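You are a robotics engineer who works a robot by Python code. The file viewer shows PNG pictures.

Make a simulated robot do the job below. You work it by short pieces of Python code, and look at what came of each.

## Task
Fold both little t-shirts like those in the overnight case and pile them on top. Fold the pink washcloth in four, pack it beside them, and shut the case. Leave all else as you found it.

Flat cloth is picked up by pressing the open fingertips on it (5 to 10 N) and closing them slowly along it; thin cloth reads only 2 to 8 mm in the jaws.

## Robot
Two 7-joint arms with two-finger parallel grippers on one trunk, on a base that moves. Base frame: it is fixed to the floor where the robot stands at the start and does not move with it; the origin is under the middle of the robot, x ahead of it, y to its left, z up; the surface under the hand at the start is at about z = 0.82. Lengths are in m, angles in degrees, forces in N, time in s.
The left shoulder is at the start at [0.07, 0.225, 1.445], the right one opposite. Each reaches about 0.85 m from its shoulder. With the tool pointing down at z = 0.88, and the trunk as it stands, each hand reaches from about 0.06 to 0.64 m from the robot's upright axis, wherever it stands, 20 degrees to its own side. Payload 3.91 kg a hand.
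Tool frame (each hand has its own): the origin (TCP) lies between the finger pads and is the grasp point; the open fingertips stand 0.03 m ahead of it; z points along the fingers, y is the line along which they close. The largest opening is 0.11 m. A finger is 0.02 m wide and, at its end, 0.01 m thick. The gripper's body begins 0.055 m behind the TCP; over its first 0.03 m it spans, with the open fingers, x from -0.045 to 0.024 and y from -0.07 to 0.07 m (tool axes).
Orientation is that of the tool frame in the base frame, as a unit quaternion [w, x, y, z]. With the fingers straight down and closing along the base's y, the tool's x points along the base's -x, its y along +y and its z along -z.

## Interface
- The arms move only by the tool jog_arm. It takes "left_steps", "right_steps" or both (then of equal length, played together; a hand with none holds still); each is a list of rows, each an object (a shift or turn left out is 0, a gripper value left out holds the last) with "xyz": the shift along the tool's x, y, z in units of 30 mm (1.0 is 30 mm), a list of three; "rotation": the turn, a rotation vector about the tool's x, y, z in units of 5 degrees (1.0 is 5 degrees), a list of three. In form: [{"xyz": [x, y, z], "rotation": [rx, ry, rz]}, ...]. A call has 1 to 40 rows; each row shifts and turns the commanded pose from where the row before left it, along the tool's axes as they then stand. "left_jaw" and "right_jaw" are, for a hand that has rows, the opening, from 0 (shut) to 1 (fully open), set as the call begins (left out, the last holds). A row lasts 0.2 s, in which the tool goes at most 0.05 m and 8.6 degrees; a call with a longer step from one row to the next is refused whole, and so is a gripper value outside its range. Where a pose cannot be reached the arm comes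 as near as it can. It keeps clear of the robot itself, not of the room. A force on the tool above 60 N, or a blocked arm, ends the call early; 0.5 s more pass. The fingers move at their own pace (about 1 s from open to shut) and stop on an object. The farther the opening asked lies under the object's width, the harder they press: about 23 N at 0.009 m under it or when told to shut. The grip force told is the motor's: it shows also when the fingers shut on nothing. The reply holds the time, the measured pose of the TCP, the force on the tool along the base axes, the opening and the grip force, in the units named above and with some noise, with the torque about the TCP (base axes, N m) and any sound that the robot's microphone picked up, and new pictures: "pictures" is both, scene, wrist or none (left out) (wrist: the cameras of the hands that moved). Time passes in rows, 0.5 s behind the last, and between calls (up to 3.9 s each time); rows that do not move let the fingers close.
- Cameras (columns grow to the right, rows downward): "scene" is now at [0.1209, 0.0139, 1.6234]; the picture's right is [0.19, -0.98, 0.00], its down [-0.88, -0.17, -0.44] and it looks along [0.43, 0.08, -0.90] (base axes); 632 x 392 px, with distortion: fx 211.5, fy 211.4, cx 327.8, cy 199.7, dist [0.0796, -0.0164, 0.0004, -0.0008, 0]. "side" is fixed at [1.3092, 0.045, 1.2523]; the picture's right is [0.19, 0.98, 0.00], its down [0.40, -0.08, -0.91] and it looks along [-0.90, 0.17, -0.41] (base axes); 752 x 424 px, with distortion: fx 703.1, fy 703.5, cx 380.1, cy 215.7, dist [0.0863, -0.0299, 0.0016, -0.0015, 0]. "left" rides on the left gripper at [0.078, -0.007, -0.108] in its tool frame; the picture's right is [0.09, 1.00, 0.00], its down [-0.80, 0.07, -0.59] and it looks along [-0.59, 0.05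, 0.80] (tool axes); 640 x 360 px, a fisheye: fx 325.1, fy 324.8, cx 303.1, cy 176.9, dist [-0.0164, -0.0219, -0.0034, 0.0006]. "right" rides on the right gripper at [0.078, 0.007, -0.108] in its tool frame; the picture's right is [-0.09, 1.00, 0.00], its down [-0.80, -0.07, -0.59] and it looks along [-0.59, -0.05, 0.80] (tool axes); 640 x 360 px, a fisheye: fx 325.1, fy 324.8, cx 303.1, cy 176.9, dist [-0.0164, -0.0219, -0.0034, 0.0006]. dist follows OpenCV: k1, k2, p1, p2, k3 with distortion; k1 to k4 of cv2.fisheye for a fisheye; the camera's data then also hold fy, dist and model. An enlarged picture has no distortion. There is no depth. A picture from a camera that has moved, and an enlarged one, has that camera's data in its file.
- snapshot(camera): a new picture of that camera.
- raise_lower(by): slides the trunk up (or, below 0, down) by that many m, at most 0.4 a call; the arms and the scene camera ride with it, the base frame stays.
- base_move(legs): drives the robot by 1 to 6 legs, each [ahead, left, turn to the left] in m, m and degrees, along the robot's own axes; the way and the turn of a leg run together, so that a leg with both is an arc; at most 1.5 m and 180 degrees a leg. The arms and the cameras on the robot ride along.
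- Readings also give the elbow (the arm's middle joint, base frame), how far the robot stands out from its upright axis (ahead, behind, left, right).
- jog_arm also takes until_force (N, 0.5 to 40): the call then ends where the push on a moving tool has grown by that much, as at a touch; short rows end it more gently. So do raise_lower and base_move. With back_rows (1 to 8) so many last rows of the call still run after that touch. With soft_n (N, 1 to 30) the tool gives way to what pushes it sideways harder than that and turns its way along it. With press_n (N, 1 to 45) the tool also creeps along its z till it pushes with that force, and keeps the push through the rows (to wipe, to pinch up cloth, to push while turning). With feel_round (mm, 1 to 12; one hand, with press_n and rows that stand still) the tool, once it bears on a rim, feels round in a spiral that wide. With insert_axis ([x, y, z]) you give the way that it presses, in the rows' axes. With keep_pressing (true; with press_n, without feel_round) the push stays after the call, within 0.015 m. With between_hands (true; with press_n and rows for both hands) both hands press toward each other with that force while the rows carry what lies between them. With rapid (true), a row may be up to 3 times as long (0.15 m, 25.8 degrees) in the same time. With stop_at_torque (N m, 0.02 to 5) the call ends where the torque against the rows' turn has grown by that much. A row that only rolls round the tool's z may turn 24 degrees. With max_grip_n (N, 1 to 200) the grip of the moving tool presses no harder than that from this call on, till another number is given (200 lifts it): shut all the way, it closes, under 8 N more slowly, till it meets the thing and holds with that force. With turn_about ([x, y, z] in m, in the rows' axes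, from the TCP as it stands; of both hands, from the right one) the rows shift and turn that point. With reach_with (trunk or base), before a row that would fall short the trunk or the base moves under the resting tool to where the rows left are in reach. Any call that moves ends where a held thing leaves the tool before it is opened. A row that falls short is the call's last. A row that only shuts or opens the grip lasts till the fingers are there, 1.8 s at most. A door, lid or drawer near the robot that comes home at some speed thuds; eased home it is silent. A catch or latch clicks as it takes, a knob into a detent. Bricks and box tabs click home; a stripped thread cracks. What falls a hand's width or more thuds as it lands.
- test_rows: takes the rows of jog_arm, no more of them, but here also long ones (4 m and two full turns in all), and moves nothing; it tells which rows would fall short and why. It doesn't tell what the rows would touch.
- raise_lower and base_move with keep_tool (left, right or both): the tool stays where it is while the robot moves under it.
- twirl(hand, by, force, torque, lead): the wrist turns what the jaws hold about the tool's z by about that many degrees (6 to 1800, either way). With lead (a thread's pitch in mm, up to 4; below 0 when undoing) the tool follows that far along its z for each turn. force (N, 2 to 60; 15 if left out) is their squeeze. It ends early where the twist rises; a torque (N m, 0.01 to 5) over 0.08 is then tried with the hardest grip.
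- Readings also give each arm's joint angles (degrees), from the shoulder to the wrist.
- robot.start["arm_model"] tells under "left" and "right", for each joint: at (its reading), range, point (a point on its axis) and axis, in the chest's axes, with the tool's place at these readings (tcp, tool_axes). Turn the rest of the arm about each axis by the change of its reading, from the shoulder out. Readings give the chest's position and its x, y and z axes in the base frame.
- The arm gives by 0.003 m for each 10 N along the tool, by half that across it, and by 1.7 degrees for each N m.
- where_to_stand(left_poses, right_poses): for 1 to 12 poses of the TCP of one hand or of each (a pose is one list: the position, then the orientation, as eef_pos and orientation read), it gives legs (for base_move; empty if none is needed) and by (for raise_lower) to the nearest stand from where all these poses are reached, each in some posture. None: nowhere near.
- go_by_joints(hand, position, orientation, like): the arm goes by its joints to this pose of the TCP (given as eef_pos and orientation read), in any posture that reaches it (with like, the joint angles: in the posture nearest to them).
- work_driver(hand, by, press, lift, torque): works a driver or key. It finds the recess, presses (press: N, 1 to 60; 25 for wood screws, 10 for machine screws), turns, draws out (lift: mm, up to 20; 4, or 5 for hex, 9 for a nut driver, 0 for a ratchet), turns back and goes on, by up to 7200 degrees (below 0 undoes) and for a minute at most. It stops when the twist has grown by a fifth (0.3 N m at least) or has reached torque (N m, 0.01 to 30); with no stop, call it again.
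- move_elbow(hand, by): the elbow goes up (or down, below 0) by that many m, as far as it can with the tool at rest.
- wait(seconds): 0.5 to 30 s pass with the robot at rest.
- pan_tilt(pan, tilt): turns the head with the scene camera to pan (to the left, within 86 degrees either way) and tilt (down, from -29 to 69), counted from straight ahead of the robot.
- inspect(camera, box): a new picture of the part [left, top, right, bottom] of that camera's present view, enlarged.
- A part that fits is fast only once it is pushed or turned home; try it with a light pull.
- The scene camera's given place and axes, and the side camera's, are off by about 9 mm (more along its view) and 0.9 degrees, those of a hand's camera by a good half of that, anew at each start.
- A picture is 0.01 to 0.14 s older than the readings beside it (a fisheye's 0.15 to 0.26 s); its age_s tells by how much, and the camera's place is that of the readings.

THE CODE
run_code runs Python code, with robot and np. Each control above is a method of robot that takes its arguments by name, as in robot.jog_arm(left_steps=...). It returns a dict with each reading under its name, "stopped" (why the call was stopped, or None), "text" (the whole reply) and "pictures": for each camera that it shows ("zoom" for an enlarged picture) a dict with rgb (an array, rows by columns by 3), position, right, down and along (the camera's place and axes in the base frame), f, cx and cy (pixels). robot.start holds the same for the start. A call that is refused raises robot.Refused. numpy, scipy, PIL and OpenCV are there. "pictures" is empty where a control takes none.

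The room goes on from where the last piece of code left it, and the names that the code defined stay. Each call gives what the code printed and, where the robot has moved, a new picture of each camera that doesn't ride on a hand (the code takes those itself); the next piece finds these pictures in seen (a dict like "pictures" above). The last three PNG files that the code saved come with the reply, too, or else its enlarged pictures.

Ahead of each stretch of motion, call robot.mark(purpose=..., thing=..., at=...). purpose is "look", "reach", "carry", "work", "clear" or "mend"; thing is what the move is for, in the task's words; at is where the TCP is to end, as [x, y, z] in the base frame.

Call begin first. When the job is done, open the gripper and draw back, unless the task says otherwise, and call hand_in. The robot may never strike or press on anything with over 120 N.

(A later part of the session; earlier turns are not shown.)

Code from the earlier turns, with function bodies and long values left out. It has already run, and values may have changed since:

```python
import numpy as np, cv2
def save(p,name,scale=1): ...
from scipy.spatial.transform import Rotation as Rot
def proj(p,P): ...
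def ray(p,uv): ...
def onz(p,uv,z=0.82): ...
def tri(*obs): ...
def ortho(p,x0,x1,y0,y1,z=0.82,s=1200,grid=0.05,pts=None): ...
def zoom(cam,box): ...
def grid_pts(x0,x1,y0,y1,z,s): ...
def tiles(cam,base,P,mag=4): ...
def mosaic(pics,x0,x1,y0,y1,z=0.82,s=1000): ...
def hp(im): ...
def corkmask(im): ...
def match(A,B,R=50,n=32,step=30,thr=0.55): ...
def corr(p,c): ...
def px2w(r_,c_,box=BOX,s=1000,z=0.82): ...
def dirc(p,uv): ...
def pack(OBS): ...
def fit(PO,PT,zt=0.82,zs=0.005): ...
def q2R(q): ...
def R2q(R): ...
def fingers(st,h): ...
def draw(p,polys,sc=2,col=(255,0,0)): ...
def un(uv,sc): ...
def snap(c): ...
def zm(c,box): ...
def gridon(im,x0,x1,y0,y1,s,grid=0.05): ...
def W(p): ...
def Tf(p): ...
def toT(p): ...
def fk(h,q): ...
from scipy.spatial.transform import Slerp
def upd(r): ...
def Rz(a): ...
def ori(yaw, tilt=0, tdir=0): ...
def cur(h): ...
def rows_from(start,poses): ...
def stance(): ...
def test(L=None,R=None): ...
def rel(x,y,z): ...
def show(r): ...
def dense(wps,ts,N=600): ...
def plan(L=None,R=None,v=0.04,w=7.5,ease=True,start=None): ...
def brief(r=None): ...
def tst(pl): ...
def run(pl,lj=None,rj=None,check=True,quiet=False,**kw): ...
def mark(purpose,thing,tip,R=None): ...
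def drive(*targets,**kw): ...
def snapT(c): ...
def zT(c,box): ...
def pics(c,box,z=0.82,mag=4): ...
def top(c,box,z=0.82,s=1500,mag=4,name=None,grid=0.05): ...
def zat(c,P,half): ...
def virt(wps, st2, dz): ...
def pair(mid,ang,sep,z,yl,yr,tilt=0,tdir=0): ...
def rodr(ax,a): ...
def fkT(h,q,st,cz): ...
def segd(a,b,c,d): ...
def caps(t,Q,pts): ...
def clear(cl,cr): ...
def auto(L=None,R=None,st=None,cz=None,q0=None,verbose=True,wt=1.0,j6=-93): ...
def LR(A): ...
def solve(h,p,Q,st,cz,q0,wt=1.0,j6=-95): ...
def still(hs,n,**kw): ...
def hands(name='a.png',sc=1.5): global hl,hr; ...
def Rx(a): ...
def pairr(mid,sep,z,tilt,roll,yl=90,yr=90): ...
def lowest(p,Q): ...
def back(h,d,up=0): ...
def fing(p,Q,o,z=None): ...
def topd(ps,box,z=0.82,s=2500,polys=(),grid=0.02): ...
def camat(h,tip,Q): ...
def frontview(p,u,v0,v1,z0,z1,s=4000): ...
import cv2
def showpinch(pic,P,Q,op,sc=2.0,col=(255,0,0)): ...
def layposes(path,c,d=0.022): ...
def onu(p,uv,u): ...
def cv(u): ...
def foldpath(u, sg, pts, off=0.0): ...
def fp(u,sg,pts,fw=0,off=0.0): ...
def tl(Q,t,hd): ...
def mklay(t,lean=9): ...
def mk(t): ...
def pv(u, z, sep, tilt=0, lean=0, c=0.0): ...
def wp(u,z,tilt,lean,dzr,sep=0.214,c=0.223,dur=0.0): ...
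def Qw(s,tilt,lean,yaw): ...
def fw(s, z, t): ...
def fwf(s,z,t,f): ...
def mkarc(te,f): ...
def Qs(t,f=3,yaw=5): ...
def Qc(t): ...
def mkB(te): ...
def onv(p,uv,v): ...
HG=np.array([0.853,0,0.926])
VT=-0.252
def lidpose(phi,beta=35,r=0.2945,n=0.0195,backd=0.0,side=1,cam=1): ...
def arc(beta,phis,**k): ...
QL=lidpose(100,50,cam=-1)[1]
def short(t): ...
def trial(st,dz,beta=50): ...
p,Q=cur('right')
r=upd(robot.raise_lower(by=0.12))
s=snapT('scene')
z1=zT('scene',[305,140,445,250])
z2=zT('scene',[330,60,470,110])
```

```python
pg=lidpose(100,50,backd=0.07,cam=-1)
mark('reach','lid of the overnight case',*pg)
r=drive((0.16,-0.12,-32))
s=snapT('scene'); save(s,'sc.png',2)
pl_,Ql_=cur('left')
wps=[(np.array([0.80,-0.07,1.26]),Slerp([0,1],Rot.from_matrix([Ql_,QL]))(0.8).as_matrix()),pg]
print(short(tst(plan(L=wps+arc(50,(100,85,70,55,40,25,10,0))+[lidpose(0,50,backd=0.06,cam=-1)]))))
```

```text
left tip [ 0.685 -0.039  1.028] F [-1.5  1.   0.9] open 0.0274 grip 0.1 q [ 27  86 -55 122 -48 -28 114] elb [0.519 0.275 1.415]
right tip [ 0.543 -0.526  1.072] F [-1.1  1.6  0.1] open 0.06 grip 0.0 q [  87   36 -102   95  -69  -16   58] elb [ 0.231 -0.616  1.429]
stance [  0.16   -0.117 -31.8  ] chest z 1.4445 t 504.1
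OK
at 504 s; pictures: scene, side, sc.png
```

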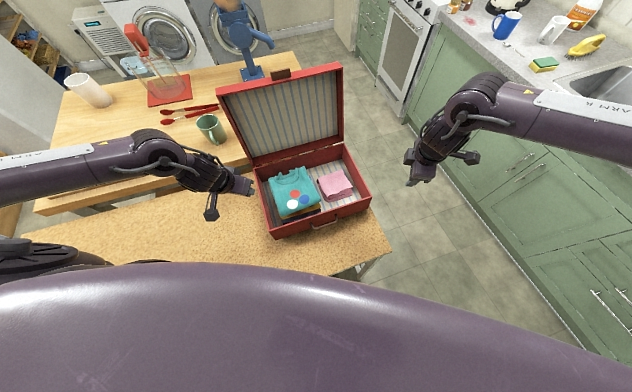

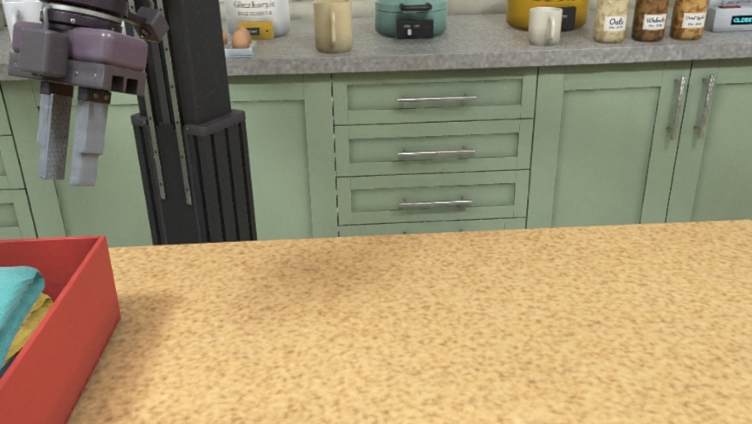

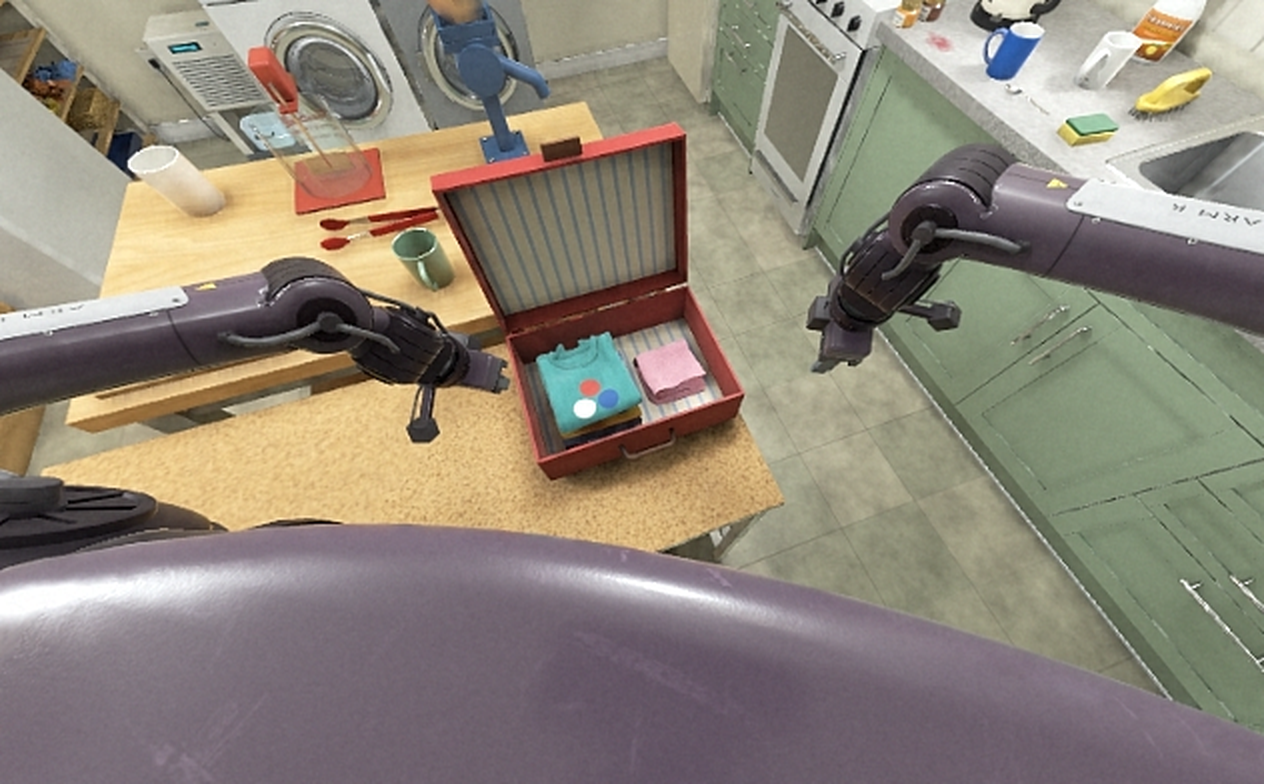

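```python
def lidpt(phi,r,n,v):
    f=np.radians(phi); return np.array([HG[0],0,HG[2]])+r*np.array([-np.cos(f),0,np.sin(f)])+n*np.array([np.sin(f),0,np.cos(f)])+np.array([0,v,0])
def overlay(pic,phi,sc=1.5):
    im=cv2.resize(np.ascontiguousarray(pic['rgb']),None,fx=sc,fy=sc,interpolation=cv2.INTER_CUBIC)
    def ln(a,b,col):
        P=np.linspace(a,b,20); uv=proj(pic,P); uv=uv[uv[:,0]>-5000]*sc+(sc-1)/2
        if len(uv)>1: cv2.polylines(im,[uv.round().astype(np.int32)],False,col,1)
    def box(r0,r1,n0,n1,v0,v1,col):
        import itertools
        C=list(itertools.product((r0,r1),(n0,n1),(v0,v1)))
        for a,b in itertools.combinations(C,2):
            if sum(x!=y for x,y in zip(a,b))==1: ln(lidpt(phi,*a),lidpt(phi,*b),col)
    box(0,0.282,0,0.044,-0.445,-0.058,(0,255,0)); box(0.282,0.307,0.016,0.023,VT-0.03,VT+0.03,(0,255,255))
    for a,b in(((0.575,-0.058,0.923),(0.575,-0.445,0.923)),((0.575,-0.058,0.923),(0.853,-0.058,0.923)),((0.575,-0.445,0.923),(0.853,-0.445,0.923))): ln(np.array(a),np.array(b),(255,255,0))
    return im
print(HG)
z1=zT('scene',[195,50,395,250]); save(overlay(z1,100,1.6),'z1.png')
# hand model points relative to the fingertip point
def handpts(op):
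    P=[]
    for zz in(0,-0.03,-0.06,-0.085):
        for x in(-0.01,0.01):
            for y in(op/2,op/2+0.012,-op/2,-op/2-0.012): P.append((x,y,zz))
    for zz in(-0.085,-0.115,-0.16):
        for x in(-0.045,0.024):
            for y in np.linspace(-0.07,0.07,5): P.append((x,y,zz))
    for dx in(-0.02,0.022):
        for dy in(-0.025,0.025):
            for dz in(-0.025,0.02): P.append((0.078+dx,-0.007+dy,-0.138+dz))
    return np.array(P)
def liddist(P,phi):
    f=np.radians(phi); d=P-np.array([HG[0],0,HG[2]]); q=np.stack([d@[-np.cos(f),0,np.sin(f)],d@[np.sin(f),0,np.cos(f)],d[:,1]],1)
    lo=np.array([0,0,-0.445]); hi=np.array([0.282,0.044,-0.058])
    return np.linalg.norm(np.maximum(0,np.maximum(lo-q,q-hi)),axis=1)
pl=plan(L=wps)
for p,Q in pl['left']:
    print(p.round(3),liddist(p+handpts(0.045)@Q.T,100).min().round(3))
p,Q=lidpose(100,50,cam=-1); d=liddist(p+handpts(0.02)@Q.T,100); print(d[:32].min(),d[32:62].min(),d[62:].min())
```

```text
[0.853 0.    0.926]
[ 0.689 -0.039  1.046] 0.162
[ 0.699 -0.04   1.083] 0.156
[ 0.709 -0.042  1.12 ] 0.149
[ 0.722 -0.044  1.156] 0.139
[ 0.737 -0.048  1.192] 0.129
[ 0.755 -0.054  1.224] 0.115
[ 0.774 -0.06   1.247] 0.102
[ 0.794 -0.068  1.259] 0.089
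[ 0.823 -0.084  1.262] 0.067
[ 0.85  -0.111  1.264] 0.052
[ 0.874 -0.14   1.265] 0.049
[ 0.898 -0.17   1.265] 0.053
[ 0.921 -0.2    1.265] 0.058
[ 0.933 -0.215  1.265] 0.06
0.006072123903134441 0.062186875032636035 0.03861448331938522
at 504 s; pictures: z1.png
```

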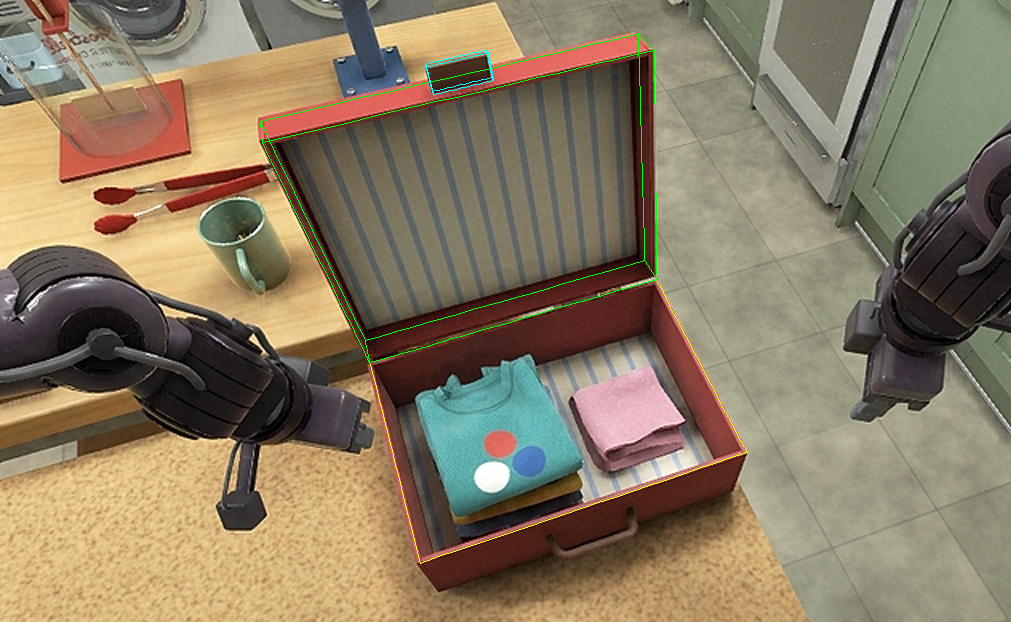

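```python
mark('reach','lid of the overnight case',*pg)
wps=[(np.array([0.80,-0.07,1.26]),Slerp([0,1],Rot.from_matrix([Ql_,QL]))(0.8).as_matrix()),(np.array([0.905,-0.16,1.285]),QL),pg]
print(short(tst(plan(L=wps+arc(50,(100,85,70,55,40,25,10,0))+[lidpose(0,50,backd=0.06,cam=-1)]))))
r=run(plan(L=wps),lj=0.04/0.11)
hl=snapT('left'); save(overlay(hl,100,2),'h.png')
z1=zT('scene',[235,30,335,110]); save(overlay(z1,100,1.5),'z1.png')
print(short(tst(plan(L=arc(50,(100,85,70,55,40,25,10,0))+[lidpose(0,50,backd=0.06,cam=-1)]))))
```

```text
OK
  > left joints allow a turn about the tool's z of: [270.0, -120.0]
left tip [ 0.933 -0.215  1.266] F [-1.   0.2  0.7] open 0.0407 grip 0.2 q [ 101   26 -130   20  -58   75   52] elb [ 0.634 -0.005  1.484]
right tip [ 0.543 -0.526  1.072] F [-0.7  0.1  1. ] open 0.06 grip 0.0 q [  88   36 -102   96  -69  -16   58] elb [ 0.23  -0.616  1.429]
stance [  0.16   -0.117 -31.8  ] chest z 1.4442 t 508.5
OK
at 508 s; pictures: scene, side, h.png, z1.png
```

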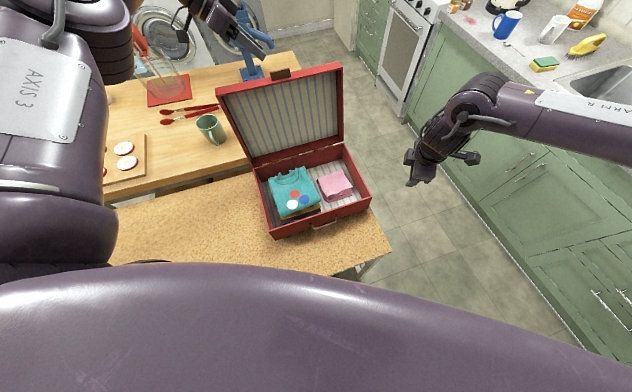

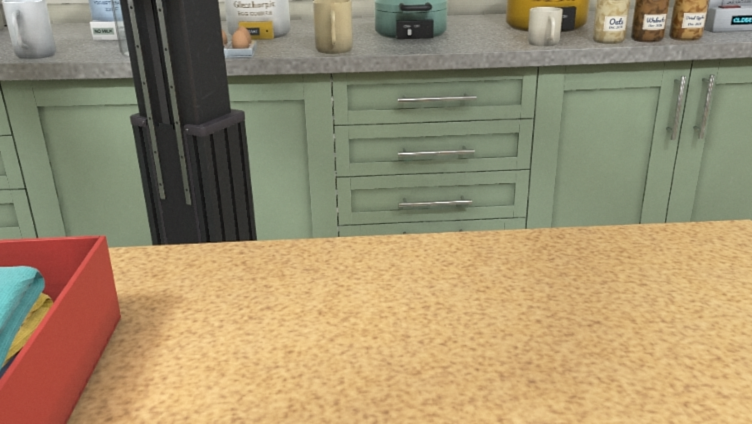

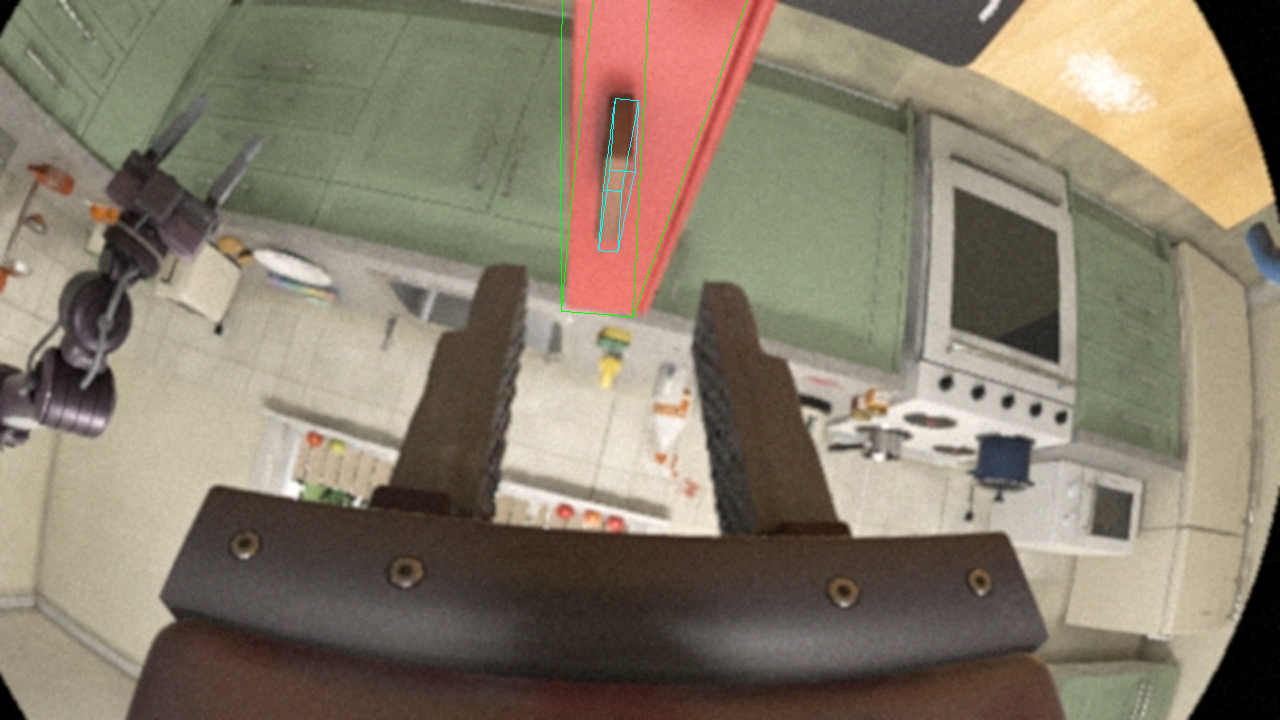

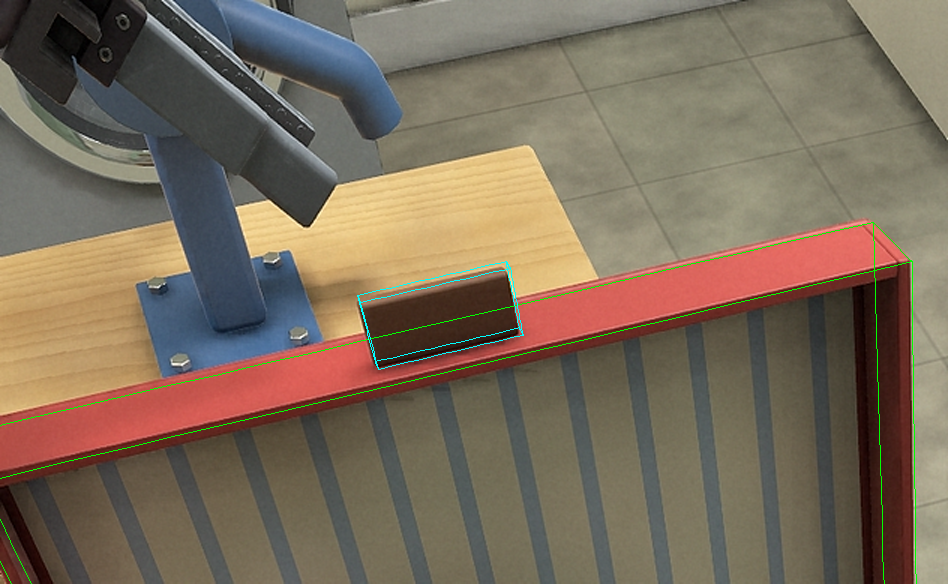

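```python
g=lidpose(100,50,cam=-1,r=0.2935)
mark('reach','tab of the case lid',*g)
r=run(plan(L=[g],v=0.015),until_force=8)
hl=snapT('left'); a=overlay(hl,100,2)[:520,300:950]
if not r['stopped']:
    r=still(['left'],2,left_jaw=0.013/0.11)
hl=snapT('left'); save(np.hstack([a,overlay(hl,100,2)[:520,300:950]]),'h.png')
z1=zT('scene',[245,40,325,100]); save(overlay(z1,100,1.5),'z1.png')
```

```text
> left joints allow a turn about the tool's z of: [270.0, -120.0]
left tip [ 0.923 -0.259  1.212] F [-1.6  0.7  1.7] open 0.0407 grip 0.1 q [  94   23 -121   18  -57   67   52] elb [ 0.632 -0.026  1.454]
right tip [ 0.543 -0.526  1.072] F [-0.7  0.1  0.9] open 0.06 grip 0.1 q [  88   36 -102   96  -69  -16   58] elb [ 0.23  -0.616  1.429]
stance [  0.16   -0.117 -31.8  ] chest z 1.4442 t 512.3
  > left joints allow a turn about the tool's z of: [270.0, -120.0]
left tip [ 0.922 -0.259  1.212] F [-0.9  1.7  1.7] open 0.0125 grip 0.0 q [  94   23 -122   18  -56   68   53] elb [ 0.632 -0.026  1.454]
right tip [ 0.543 -0.526  1.072] F [-0.7  0.1  0.9] open 0.06 grip 0.1 q [  88   36 -102   96  -69  -16   58] elb [ 0.23  -0.616  1.429]
stance [  0.16   -0.117 -31.8  ] chest z 1.4442 t 513.2
at 513 s; pictures: scene, side, h.png, z1.png
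```

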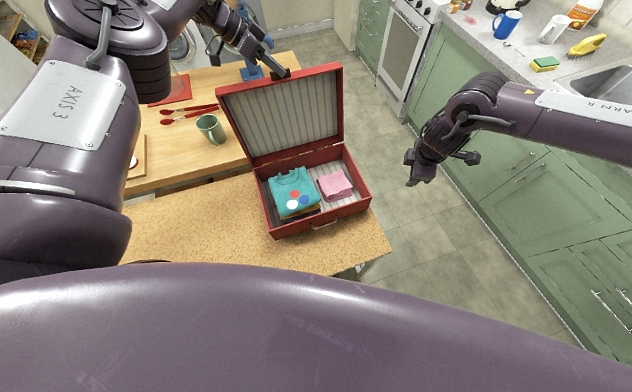

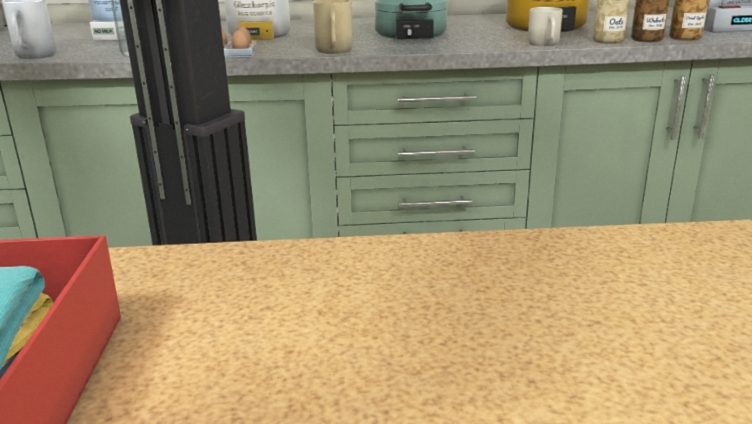

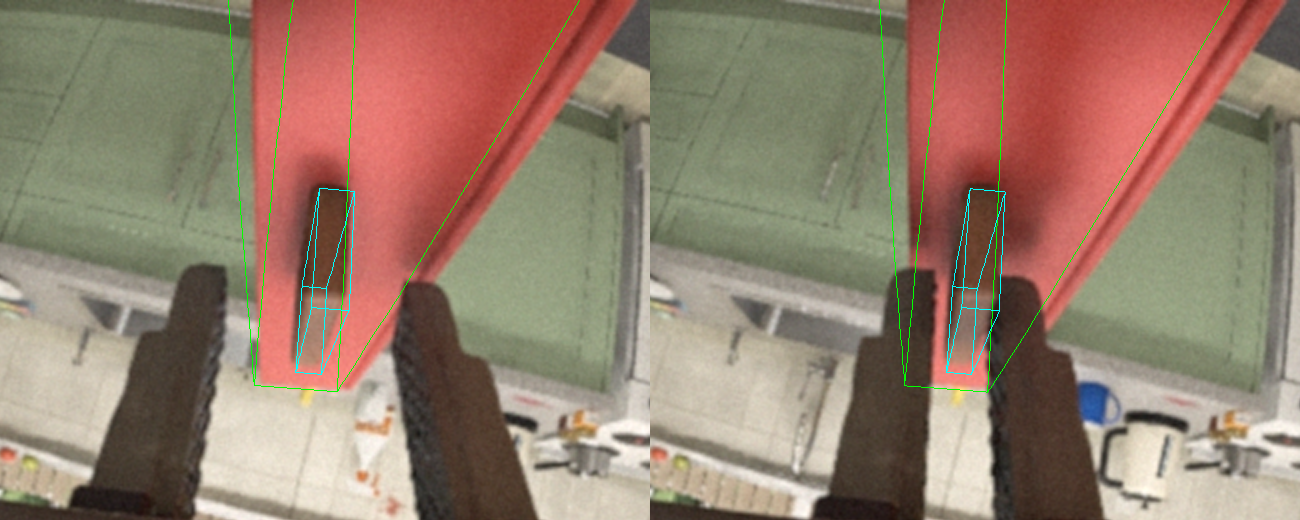

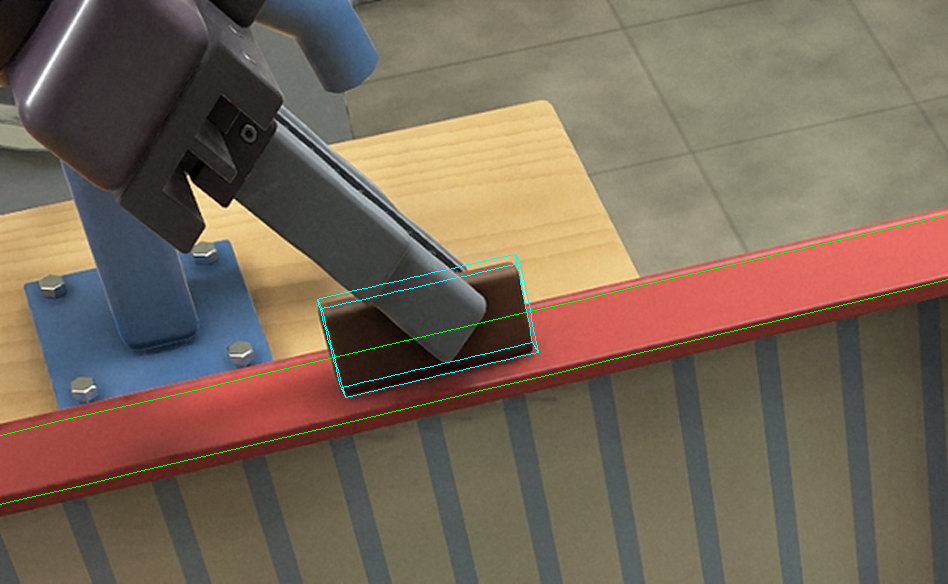

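```python
mark('work','lid of the overnight case',*lidpose(0,50,cam=-1,r=0.2935))
r=run(plan(L=arc(50,np.arange(95,49,-5),r=0.2935),v=0.02,w=4))
hl=snapT('left'); save(overlay(hl,50,2),'h.png')
z1=zT('scene',[195,80,395,260]); save(overlay(z1,50,1.5),'z1.png')
print(short(tst(plan(L=arc(50,np.arange(45,-1,-5),r=0.2935)+[lidpose(0,50,backd=0.06,cam=-1)],v=0.02,w=4))))
```

```text
> left joints allow a turn about the tool's z of: [210.0, -140.0]
left tip [ 0.679 -0.261  1.163] F [-4.6  1.9  0.7] open 0.0125 grip 0.8 q [ 60  73 -84 131 -17 -40  38] elb [0.566 0.227 1.392]
right tip [ 0.543 -0.526  1.072] F [-1.2  1.   0.7] open 0.06 grip 0.0 q [  87   36 -102   95  -69  -16   58] elb [ 0.231 -0.616  1.429]
stance [  0.16   -0.117 -31.8  ] chest z 1.4441 t 517.3
OK
at 517 s; pictures: scene, side, h.png, z1.png
```

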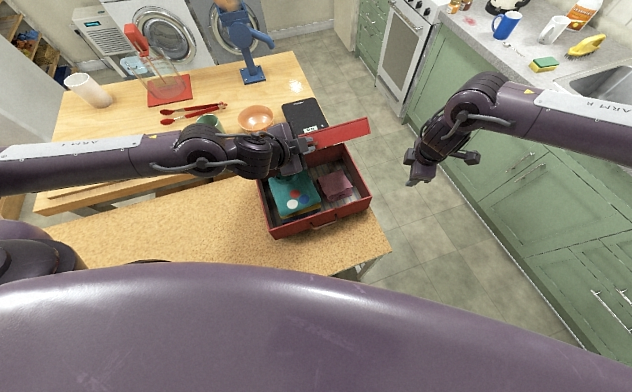

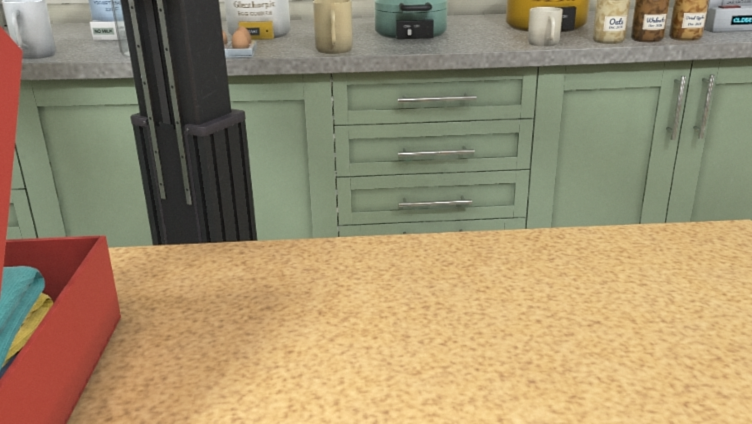

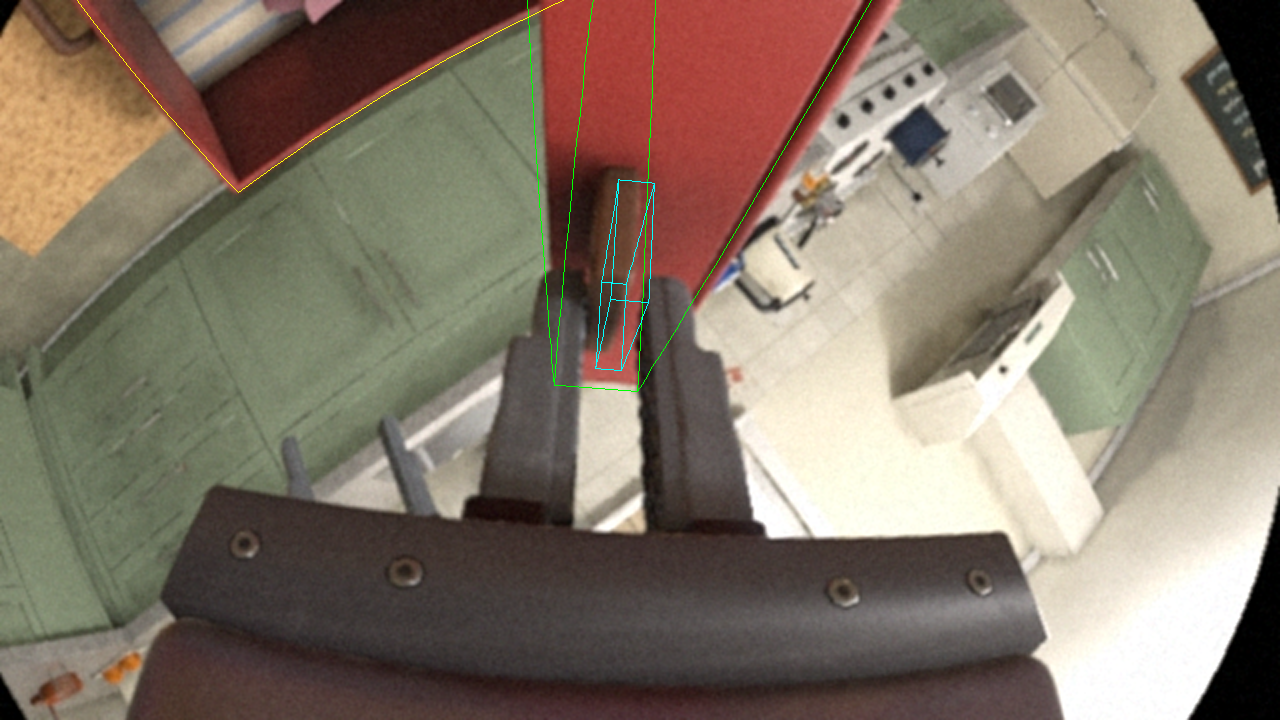

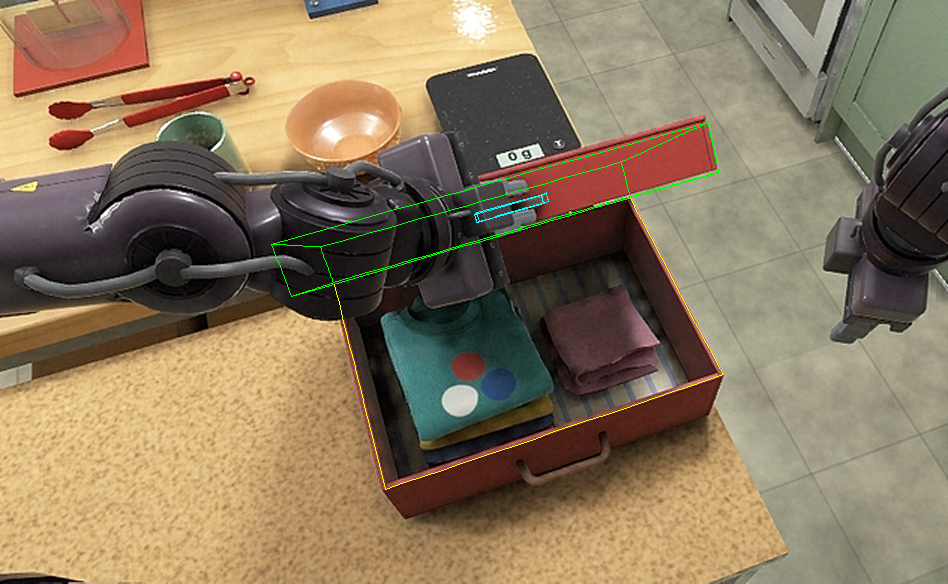

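```python
def rr(phi): return 0.2912+0.0023*np.clip(phi/50,0,1)
wp=[lidpose(p,50,cam=-1,r=rr(p)) for p in (45,40,35,30,25,20,15,10,5)]
r=run(plan(L=wp,v=0.02,w=4))
hl=snapT('left'); save(overlay(hl,5,2),'h.png')
z1=zT('scene',[235,130,395,260]); save(overlay(z1,5,1.5),'z1.png')
```

```text
> left joints allow a turn about the tool's z of: [120.0, -270.0]
left tip [ 0.565 -0.262  0.97 ] F [-5.2 -0.9  0.2] open 0.0125 grip 0.5 q [  7  28 -90  81  77  -4 -49] elb [0.433 0.126 1.174]
right tip [ 0.542 -0.527  1.072] F [-0.6  1.6  0.9] open 0.06 grip 0.0 q [  87   36 -102   95  -69  -16   58] elb [ 0.232 -0.616  1.429]
stance [  0.16   -0.117 -31.8  ] chest z 1.4446 t 521.0
at 521 s; pictures: scene, side, h.png, z1.png
```

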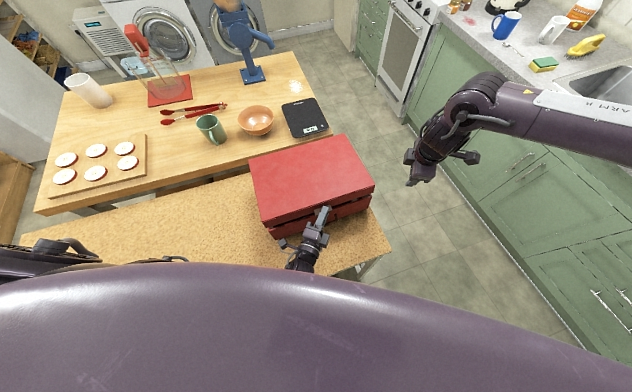

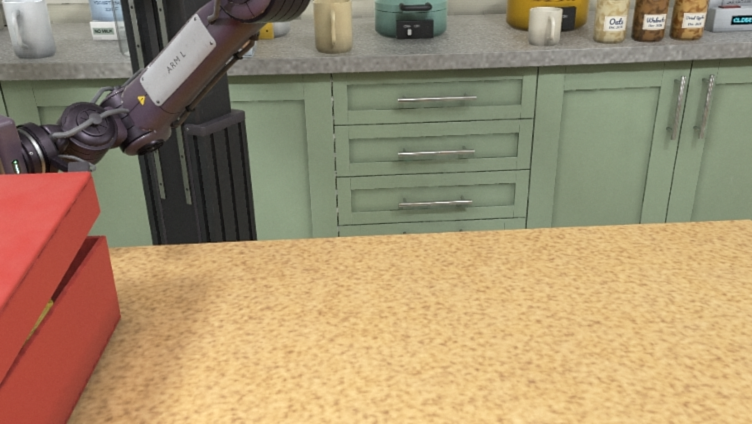

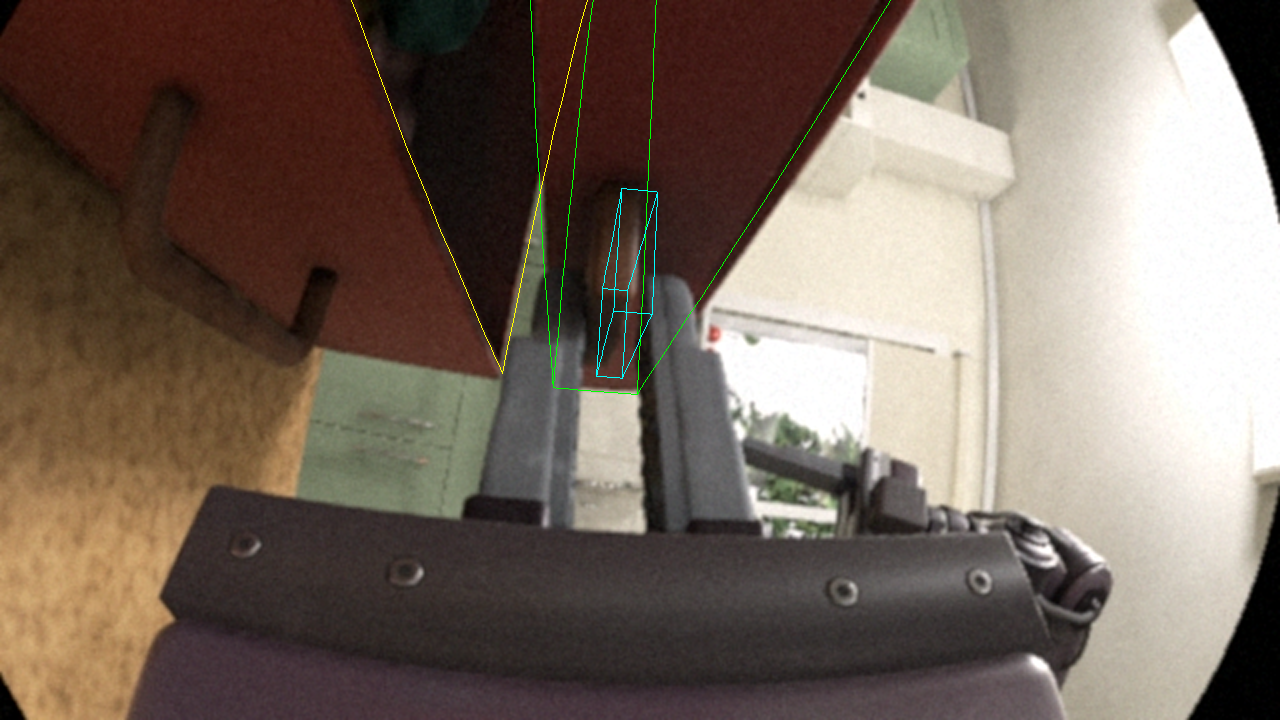

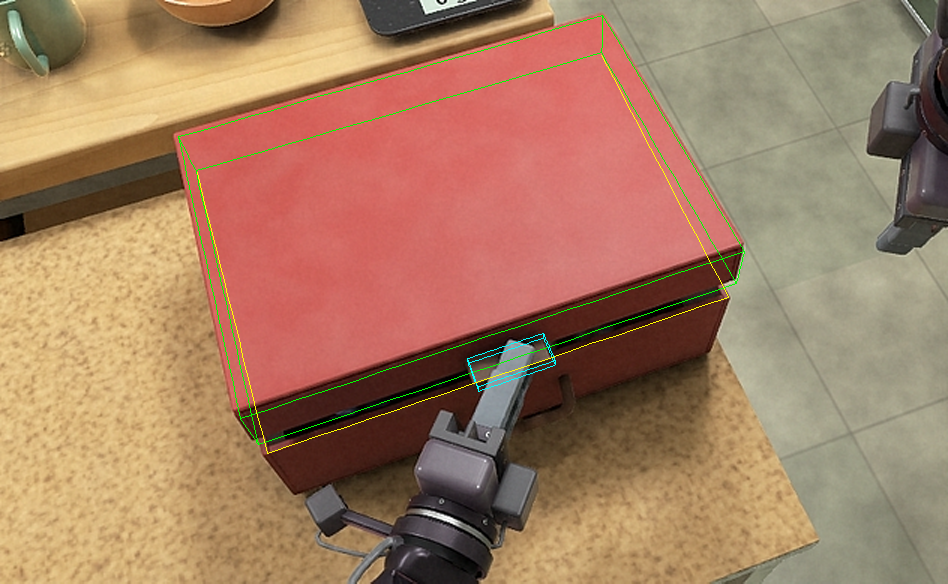

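```python
wp=[lidpose(p,50,cam=-1,r=0.2912) for p in (2.5,0)]
wp.append((wp[-1][0]+[0,0,-0.011],wp[-1][1]))
r=run(plan(L=wp,v=0.003,w=1),until_force=9)
print(r['text'])
hl=snapT('left'); save(overlay(hl,0,2),'h.png')
z1=zT('side',[0,160,200,424]); save(z1,'z1.png',1.2)
```

```text
> left joints allow a turn about the tool's z of: [130.0, -270.0]
left tip [ 0.563 -0.259  0.937] F [-4.   0.4  8.1] open 0.0141 grip 2.9 q [ -3  20 -74  67  71  14 -49] elb [0.375 0.112 1.156]
right tip [ 0.542 -0.526  1.072] F [-1.2  1.5  0.7] open 0.06 grip 0.0 q [  87   36 -102   95  -69  -15   58] elb [ 0.232 -0.616  1.429]
stance [  0.16   -0.117 -31.8  ] chest z 1.4448 t 524.1
clock: 524.1
left_eef_pos: [0.5081, -0.3015, 0.9368]
left_orientation: [0.66, 0.654, 0.26, 0.263]
left_wrist_force: [-3.9, 0.9, 8.1]
left_torque: [0.19, 0.3, 0.4]
left_opening: 0.0141
left_grasp_force: 2.9
left_joint angles: [-2.8, 19.6, -73.7, 67.1, 71.1, 14.2, -49.3]
left_elbow: [0.385, 0.0671, 1.156]
right_eef_pos: [0.4711, -0.5814, 1.1015]
right_orientation: [0.053, -0.43, 0.894, -0.111]
right_wrist_force: [-1.0, 1.6, 0.7]
right_torque: [0.14, -0.14, 0.0]
right_opening: 0.06
right_grasp_force: 0.0
right_joint angles: [87.3, 36.1, -102.1, 94.9, -68.9, -15.4, 57.5]
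right_elbow: [0.159, -0.639, 1.429]
left joints allow a turn about the tool's z of: [130.0, -270.0]
trunk travel left (down, up): [-0.94, 0.0]
robot x, y, heading: [0.1451, -0.1347, -38.5]
stands out: [0.58, 0.26, 0.38, 0.46]
chest position: [0.1485, -0.1376, 1.4448]
chest axes: [[0.7827, -0.6223, -0.0024], [0.6224, 0.7827, 0.0002], [0.0017, -0.0017, 1.0]]
head pan, tilt: [11.1, 63.7]
at 524 s; pictures: scene, side, h.png, z1.png
```

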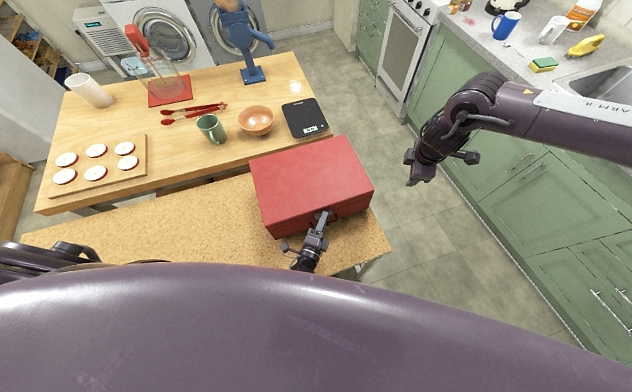

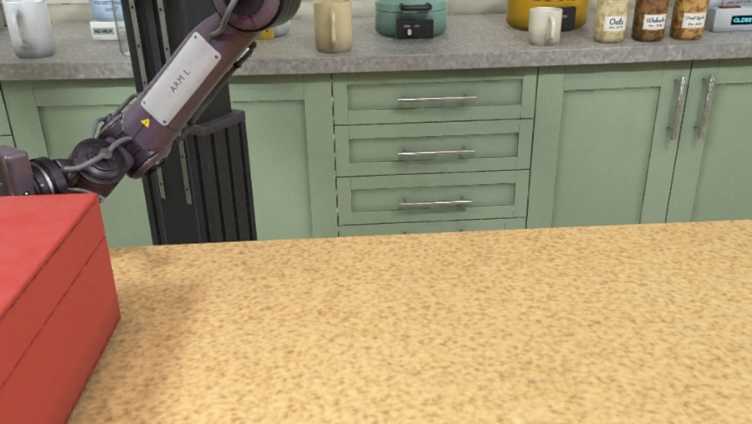

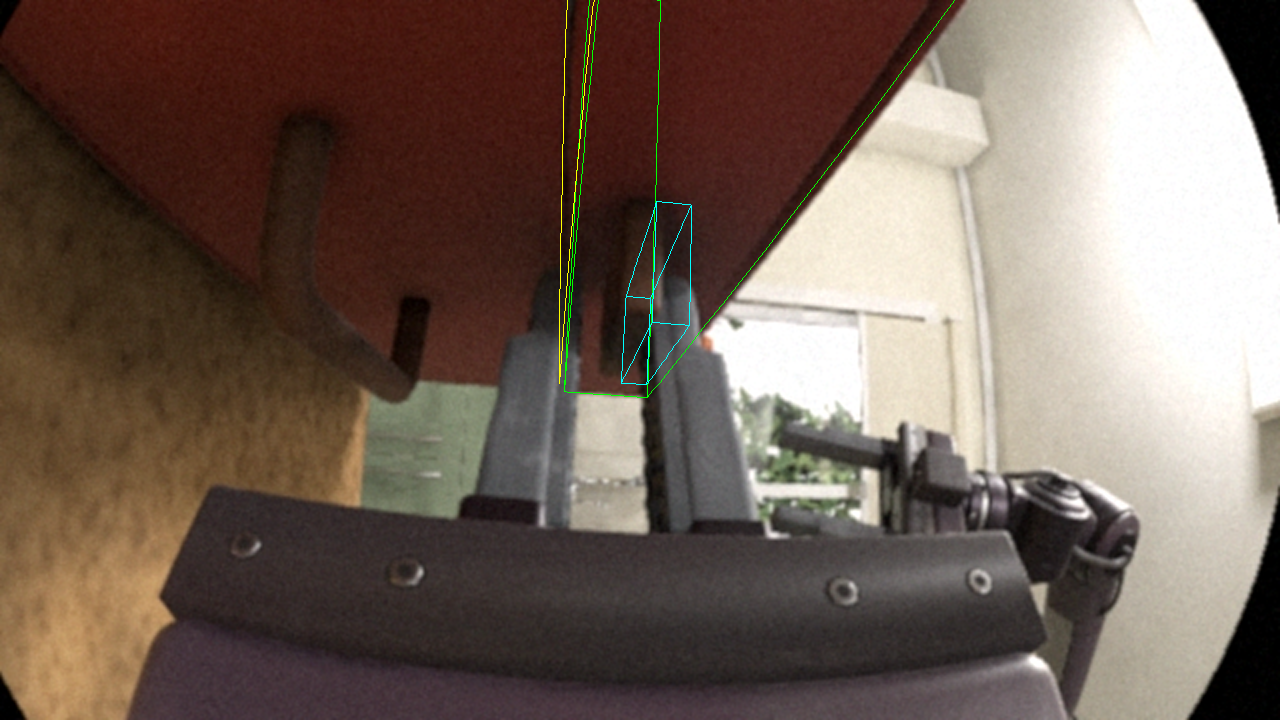

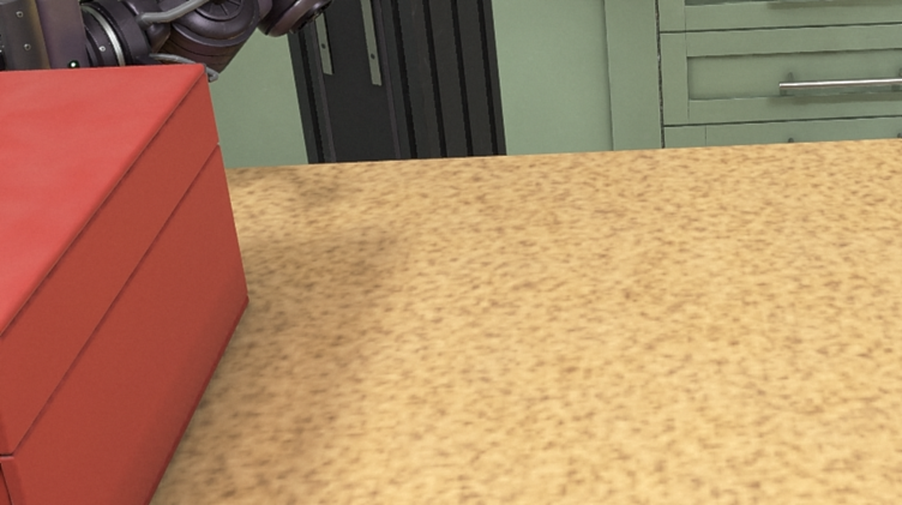

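```python
p,Q=cur('left'); b=back('left',0.07,0.006)
fin=(b[0]+[-0.03,0.05,0.06],Q)
print(short(tst(plan(L=[b,fin]))), b[0], fin[0])
mark('clear','lid of the overnight case',*b)
pl=plan(L=[b],v=0.02)
pl['left']=[(p+[0,0,0.002],Q)]*2+pl['left']
r=run(pl,lj=0.036/0.11)
hl=snapT('left'); save(hl,'h.png',2)
z1=zT('side',[0,160,200,424]); save(z1,'z1.png',1.2)
z2=zT('scene',[235,120,395,260]); save(z2,'z2.png',1.3)
```

```text
OK [ 0.509 -0.215  0.942] [ 0.479 -0.165  1.002]
  > left joints allow a turn about the tool's z of: [120.0, -280.0]
left tip [ 0.508 -0.215  0.941] F [-3.1 -1.  -1.1] open 0.0361 grip 0.1 q [-15  22 -67  74  70  23 -54] elb [0.331 0.153 1.167]
right tip [ 0.542 -0.526  1.072] F [-0.9  1.5  1.1] open 0.06 grip 0.1 q [  87   36 -102   95  -69  -15   58] elb [ 0.232 -0.616  1.429]
stance [  0.16   -0.117 -31.8  ] chest z 1.4447 t 525.9
at 526 s; pictures: scene, side, h.png, z1.png, z2.png
```

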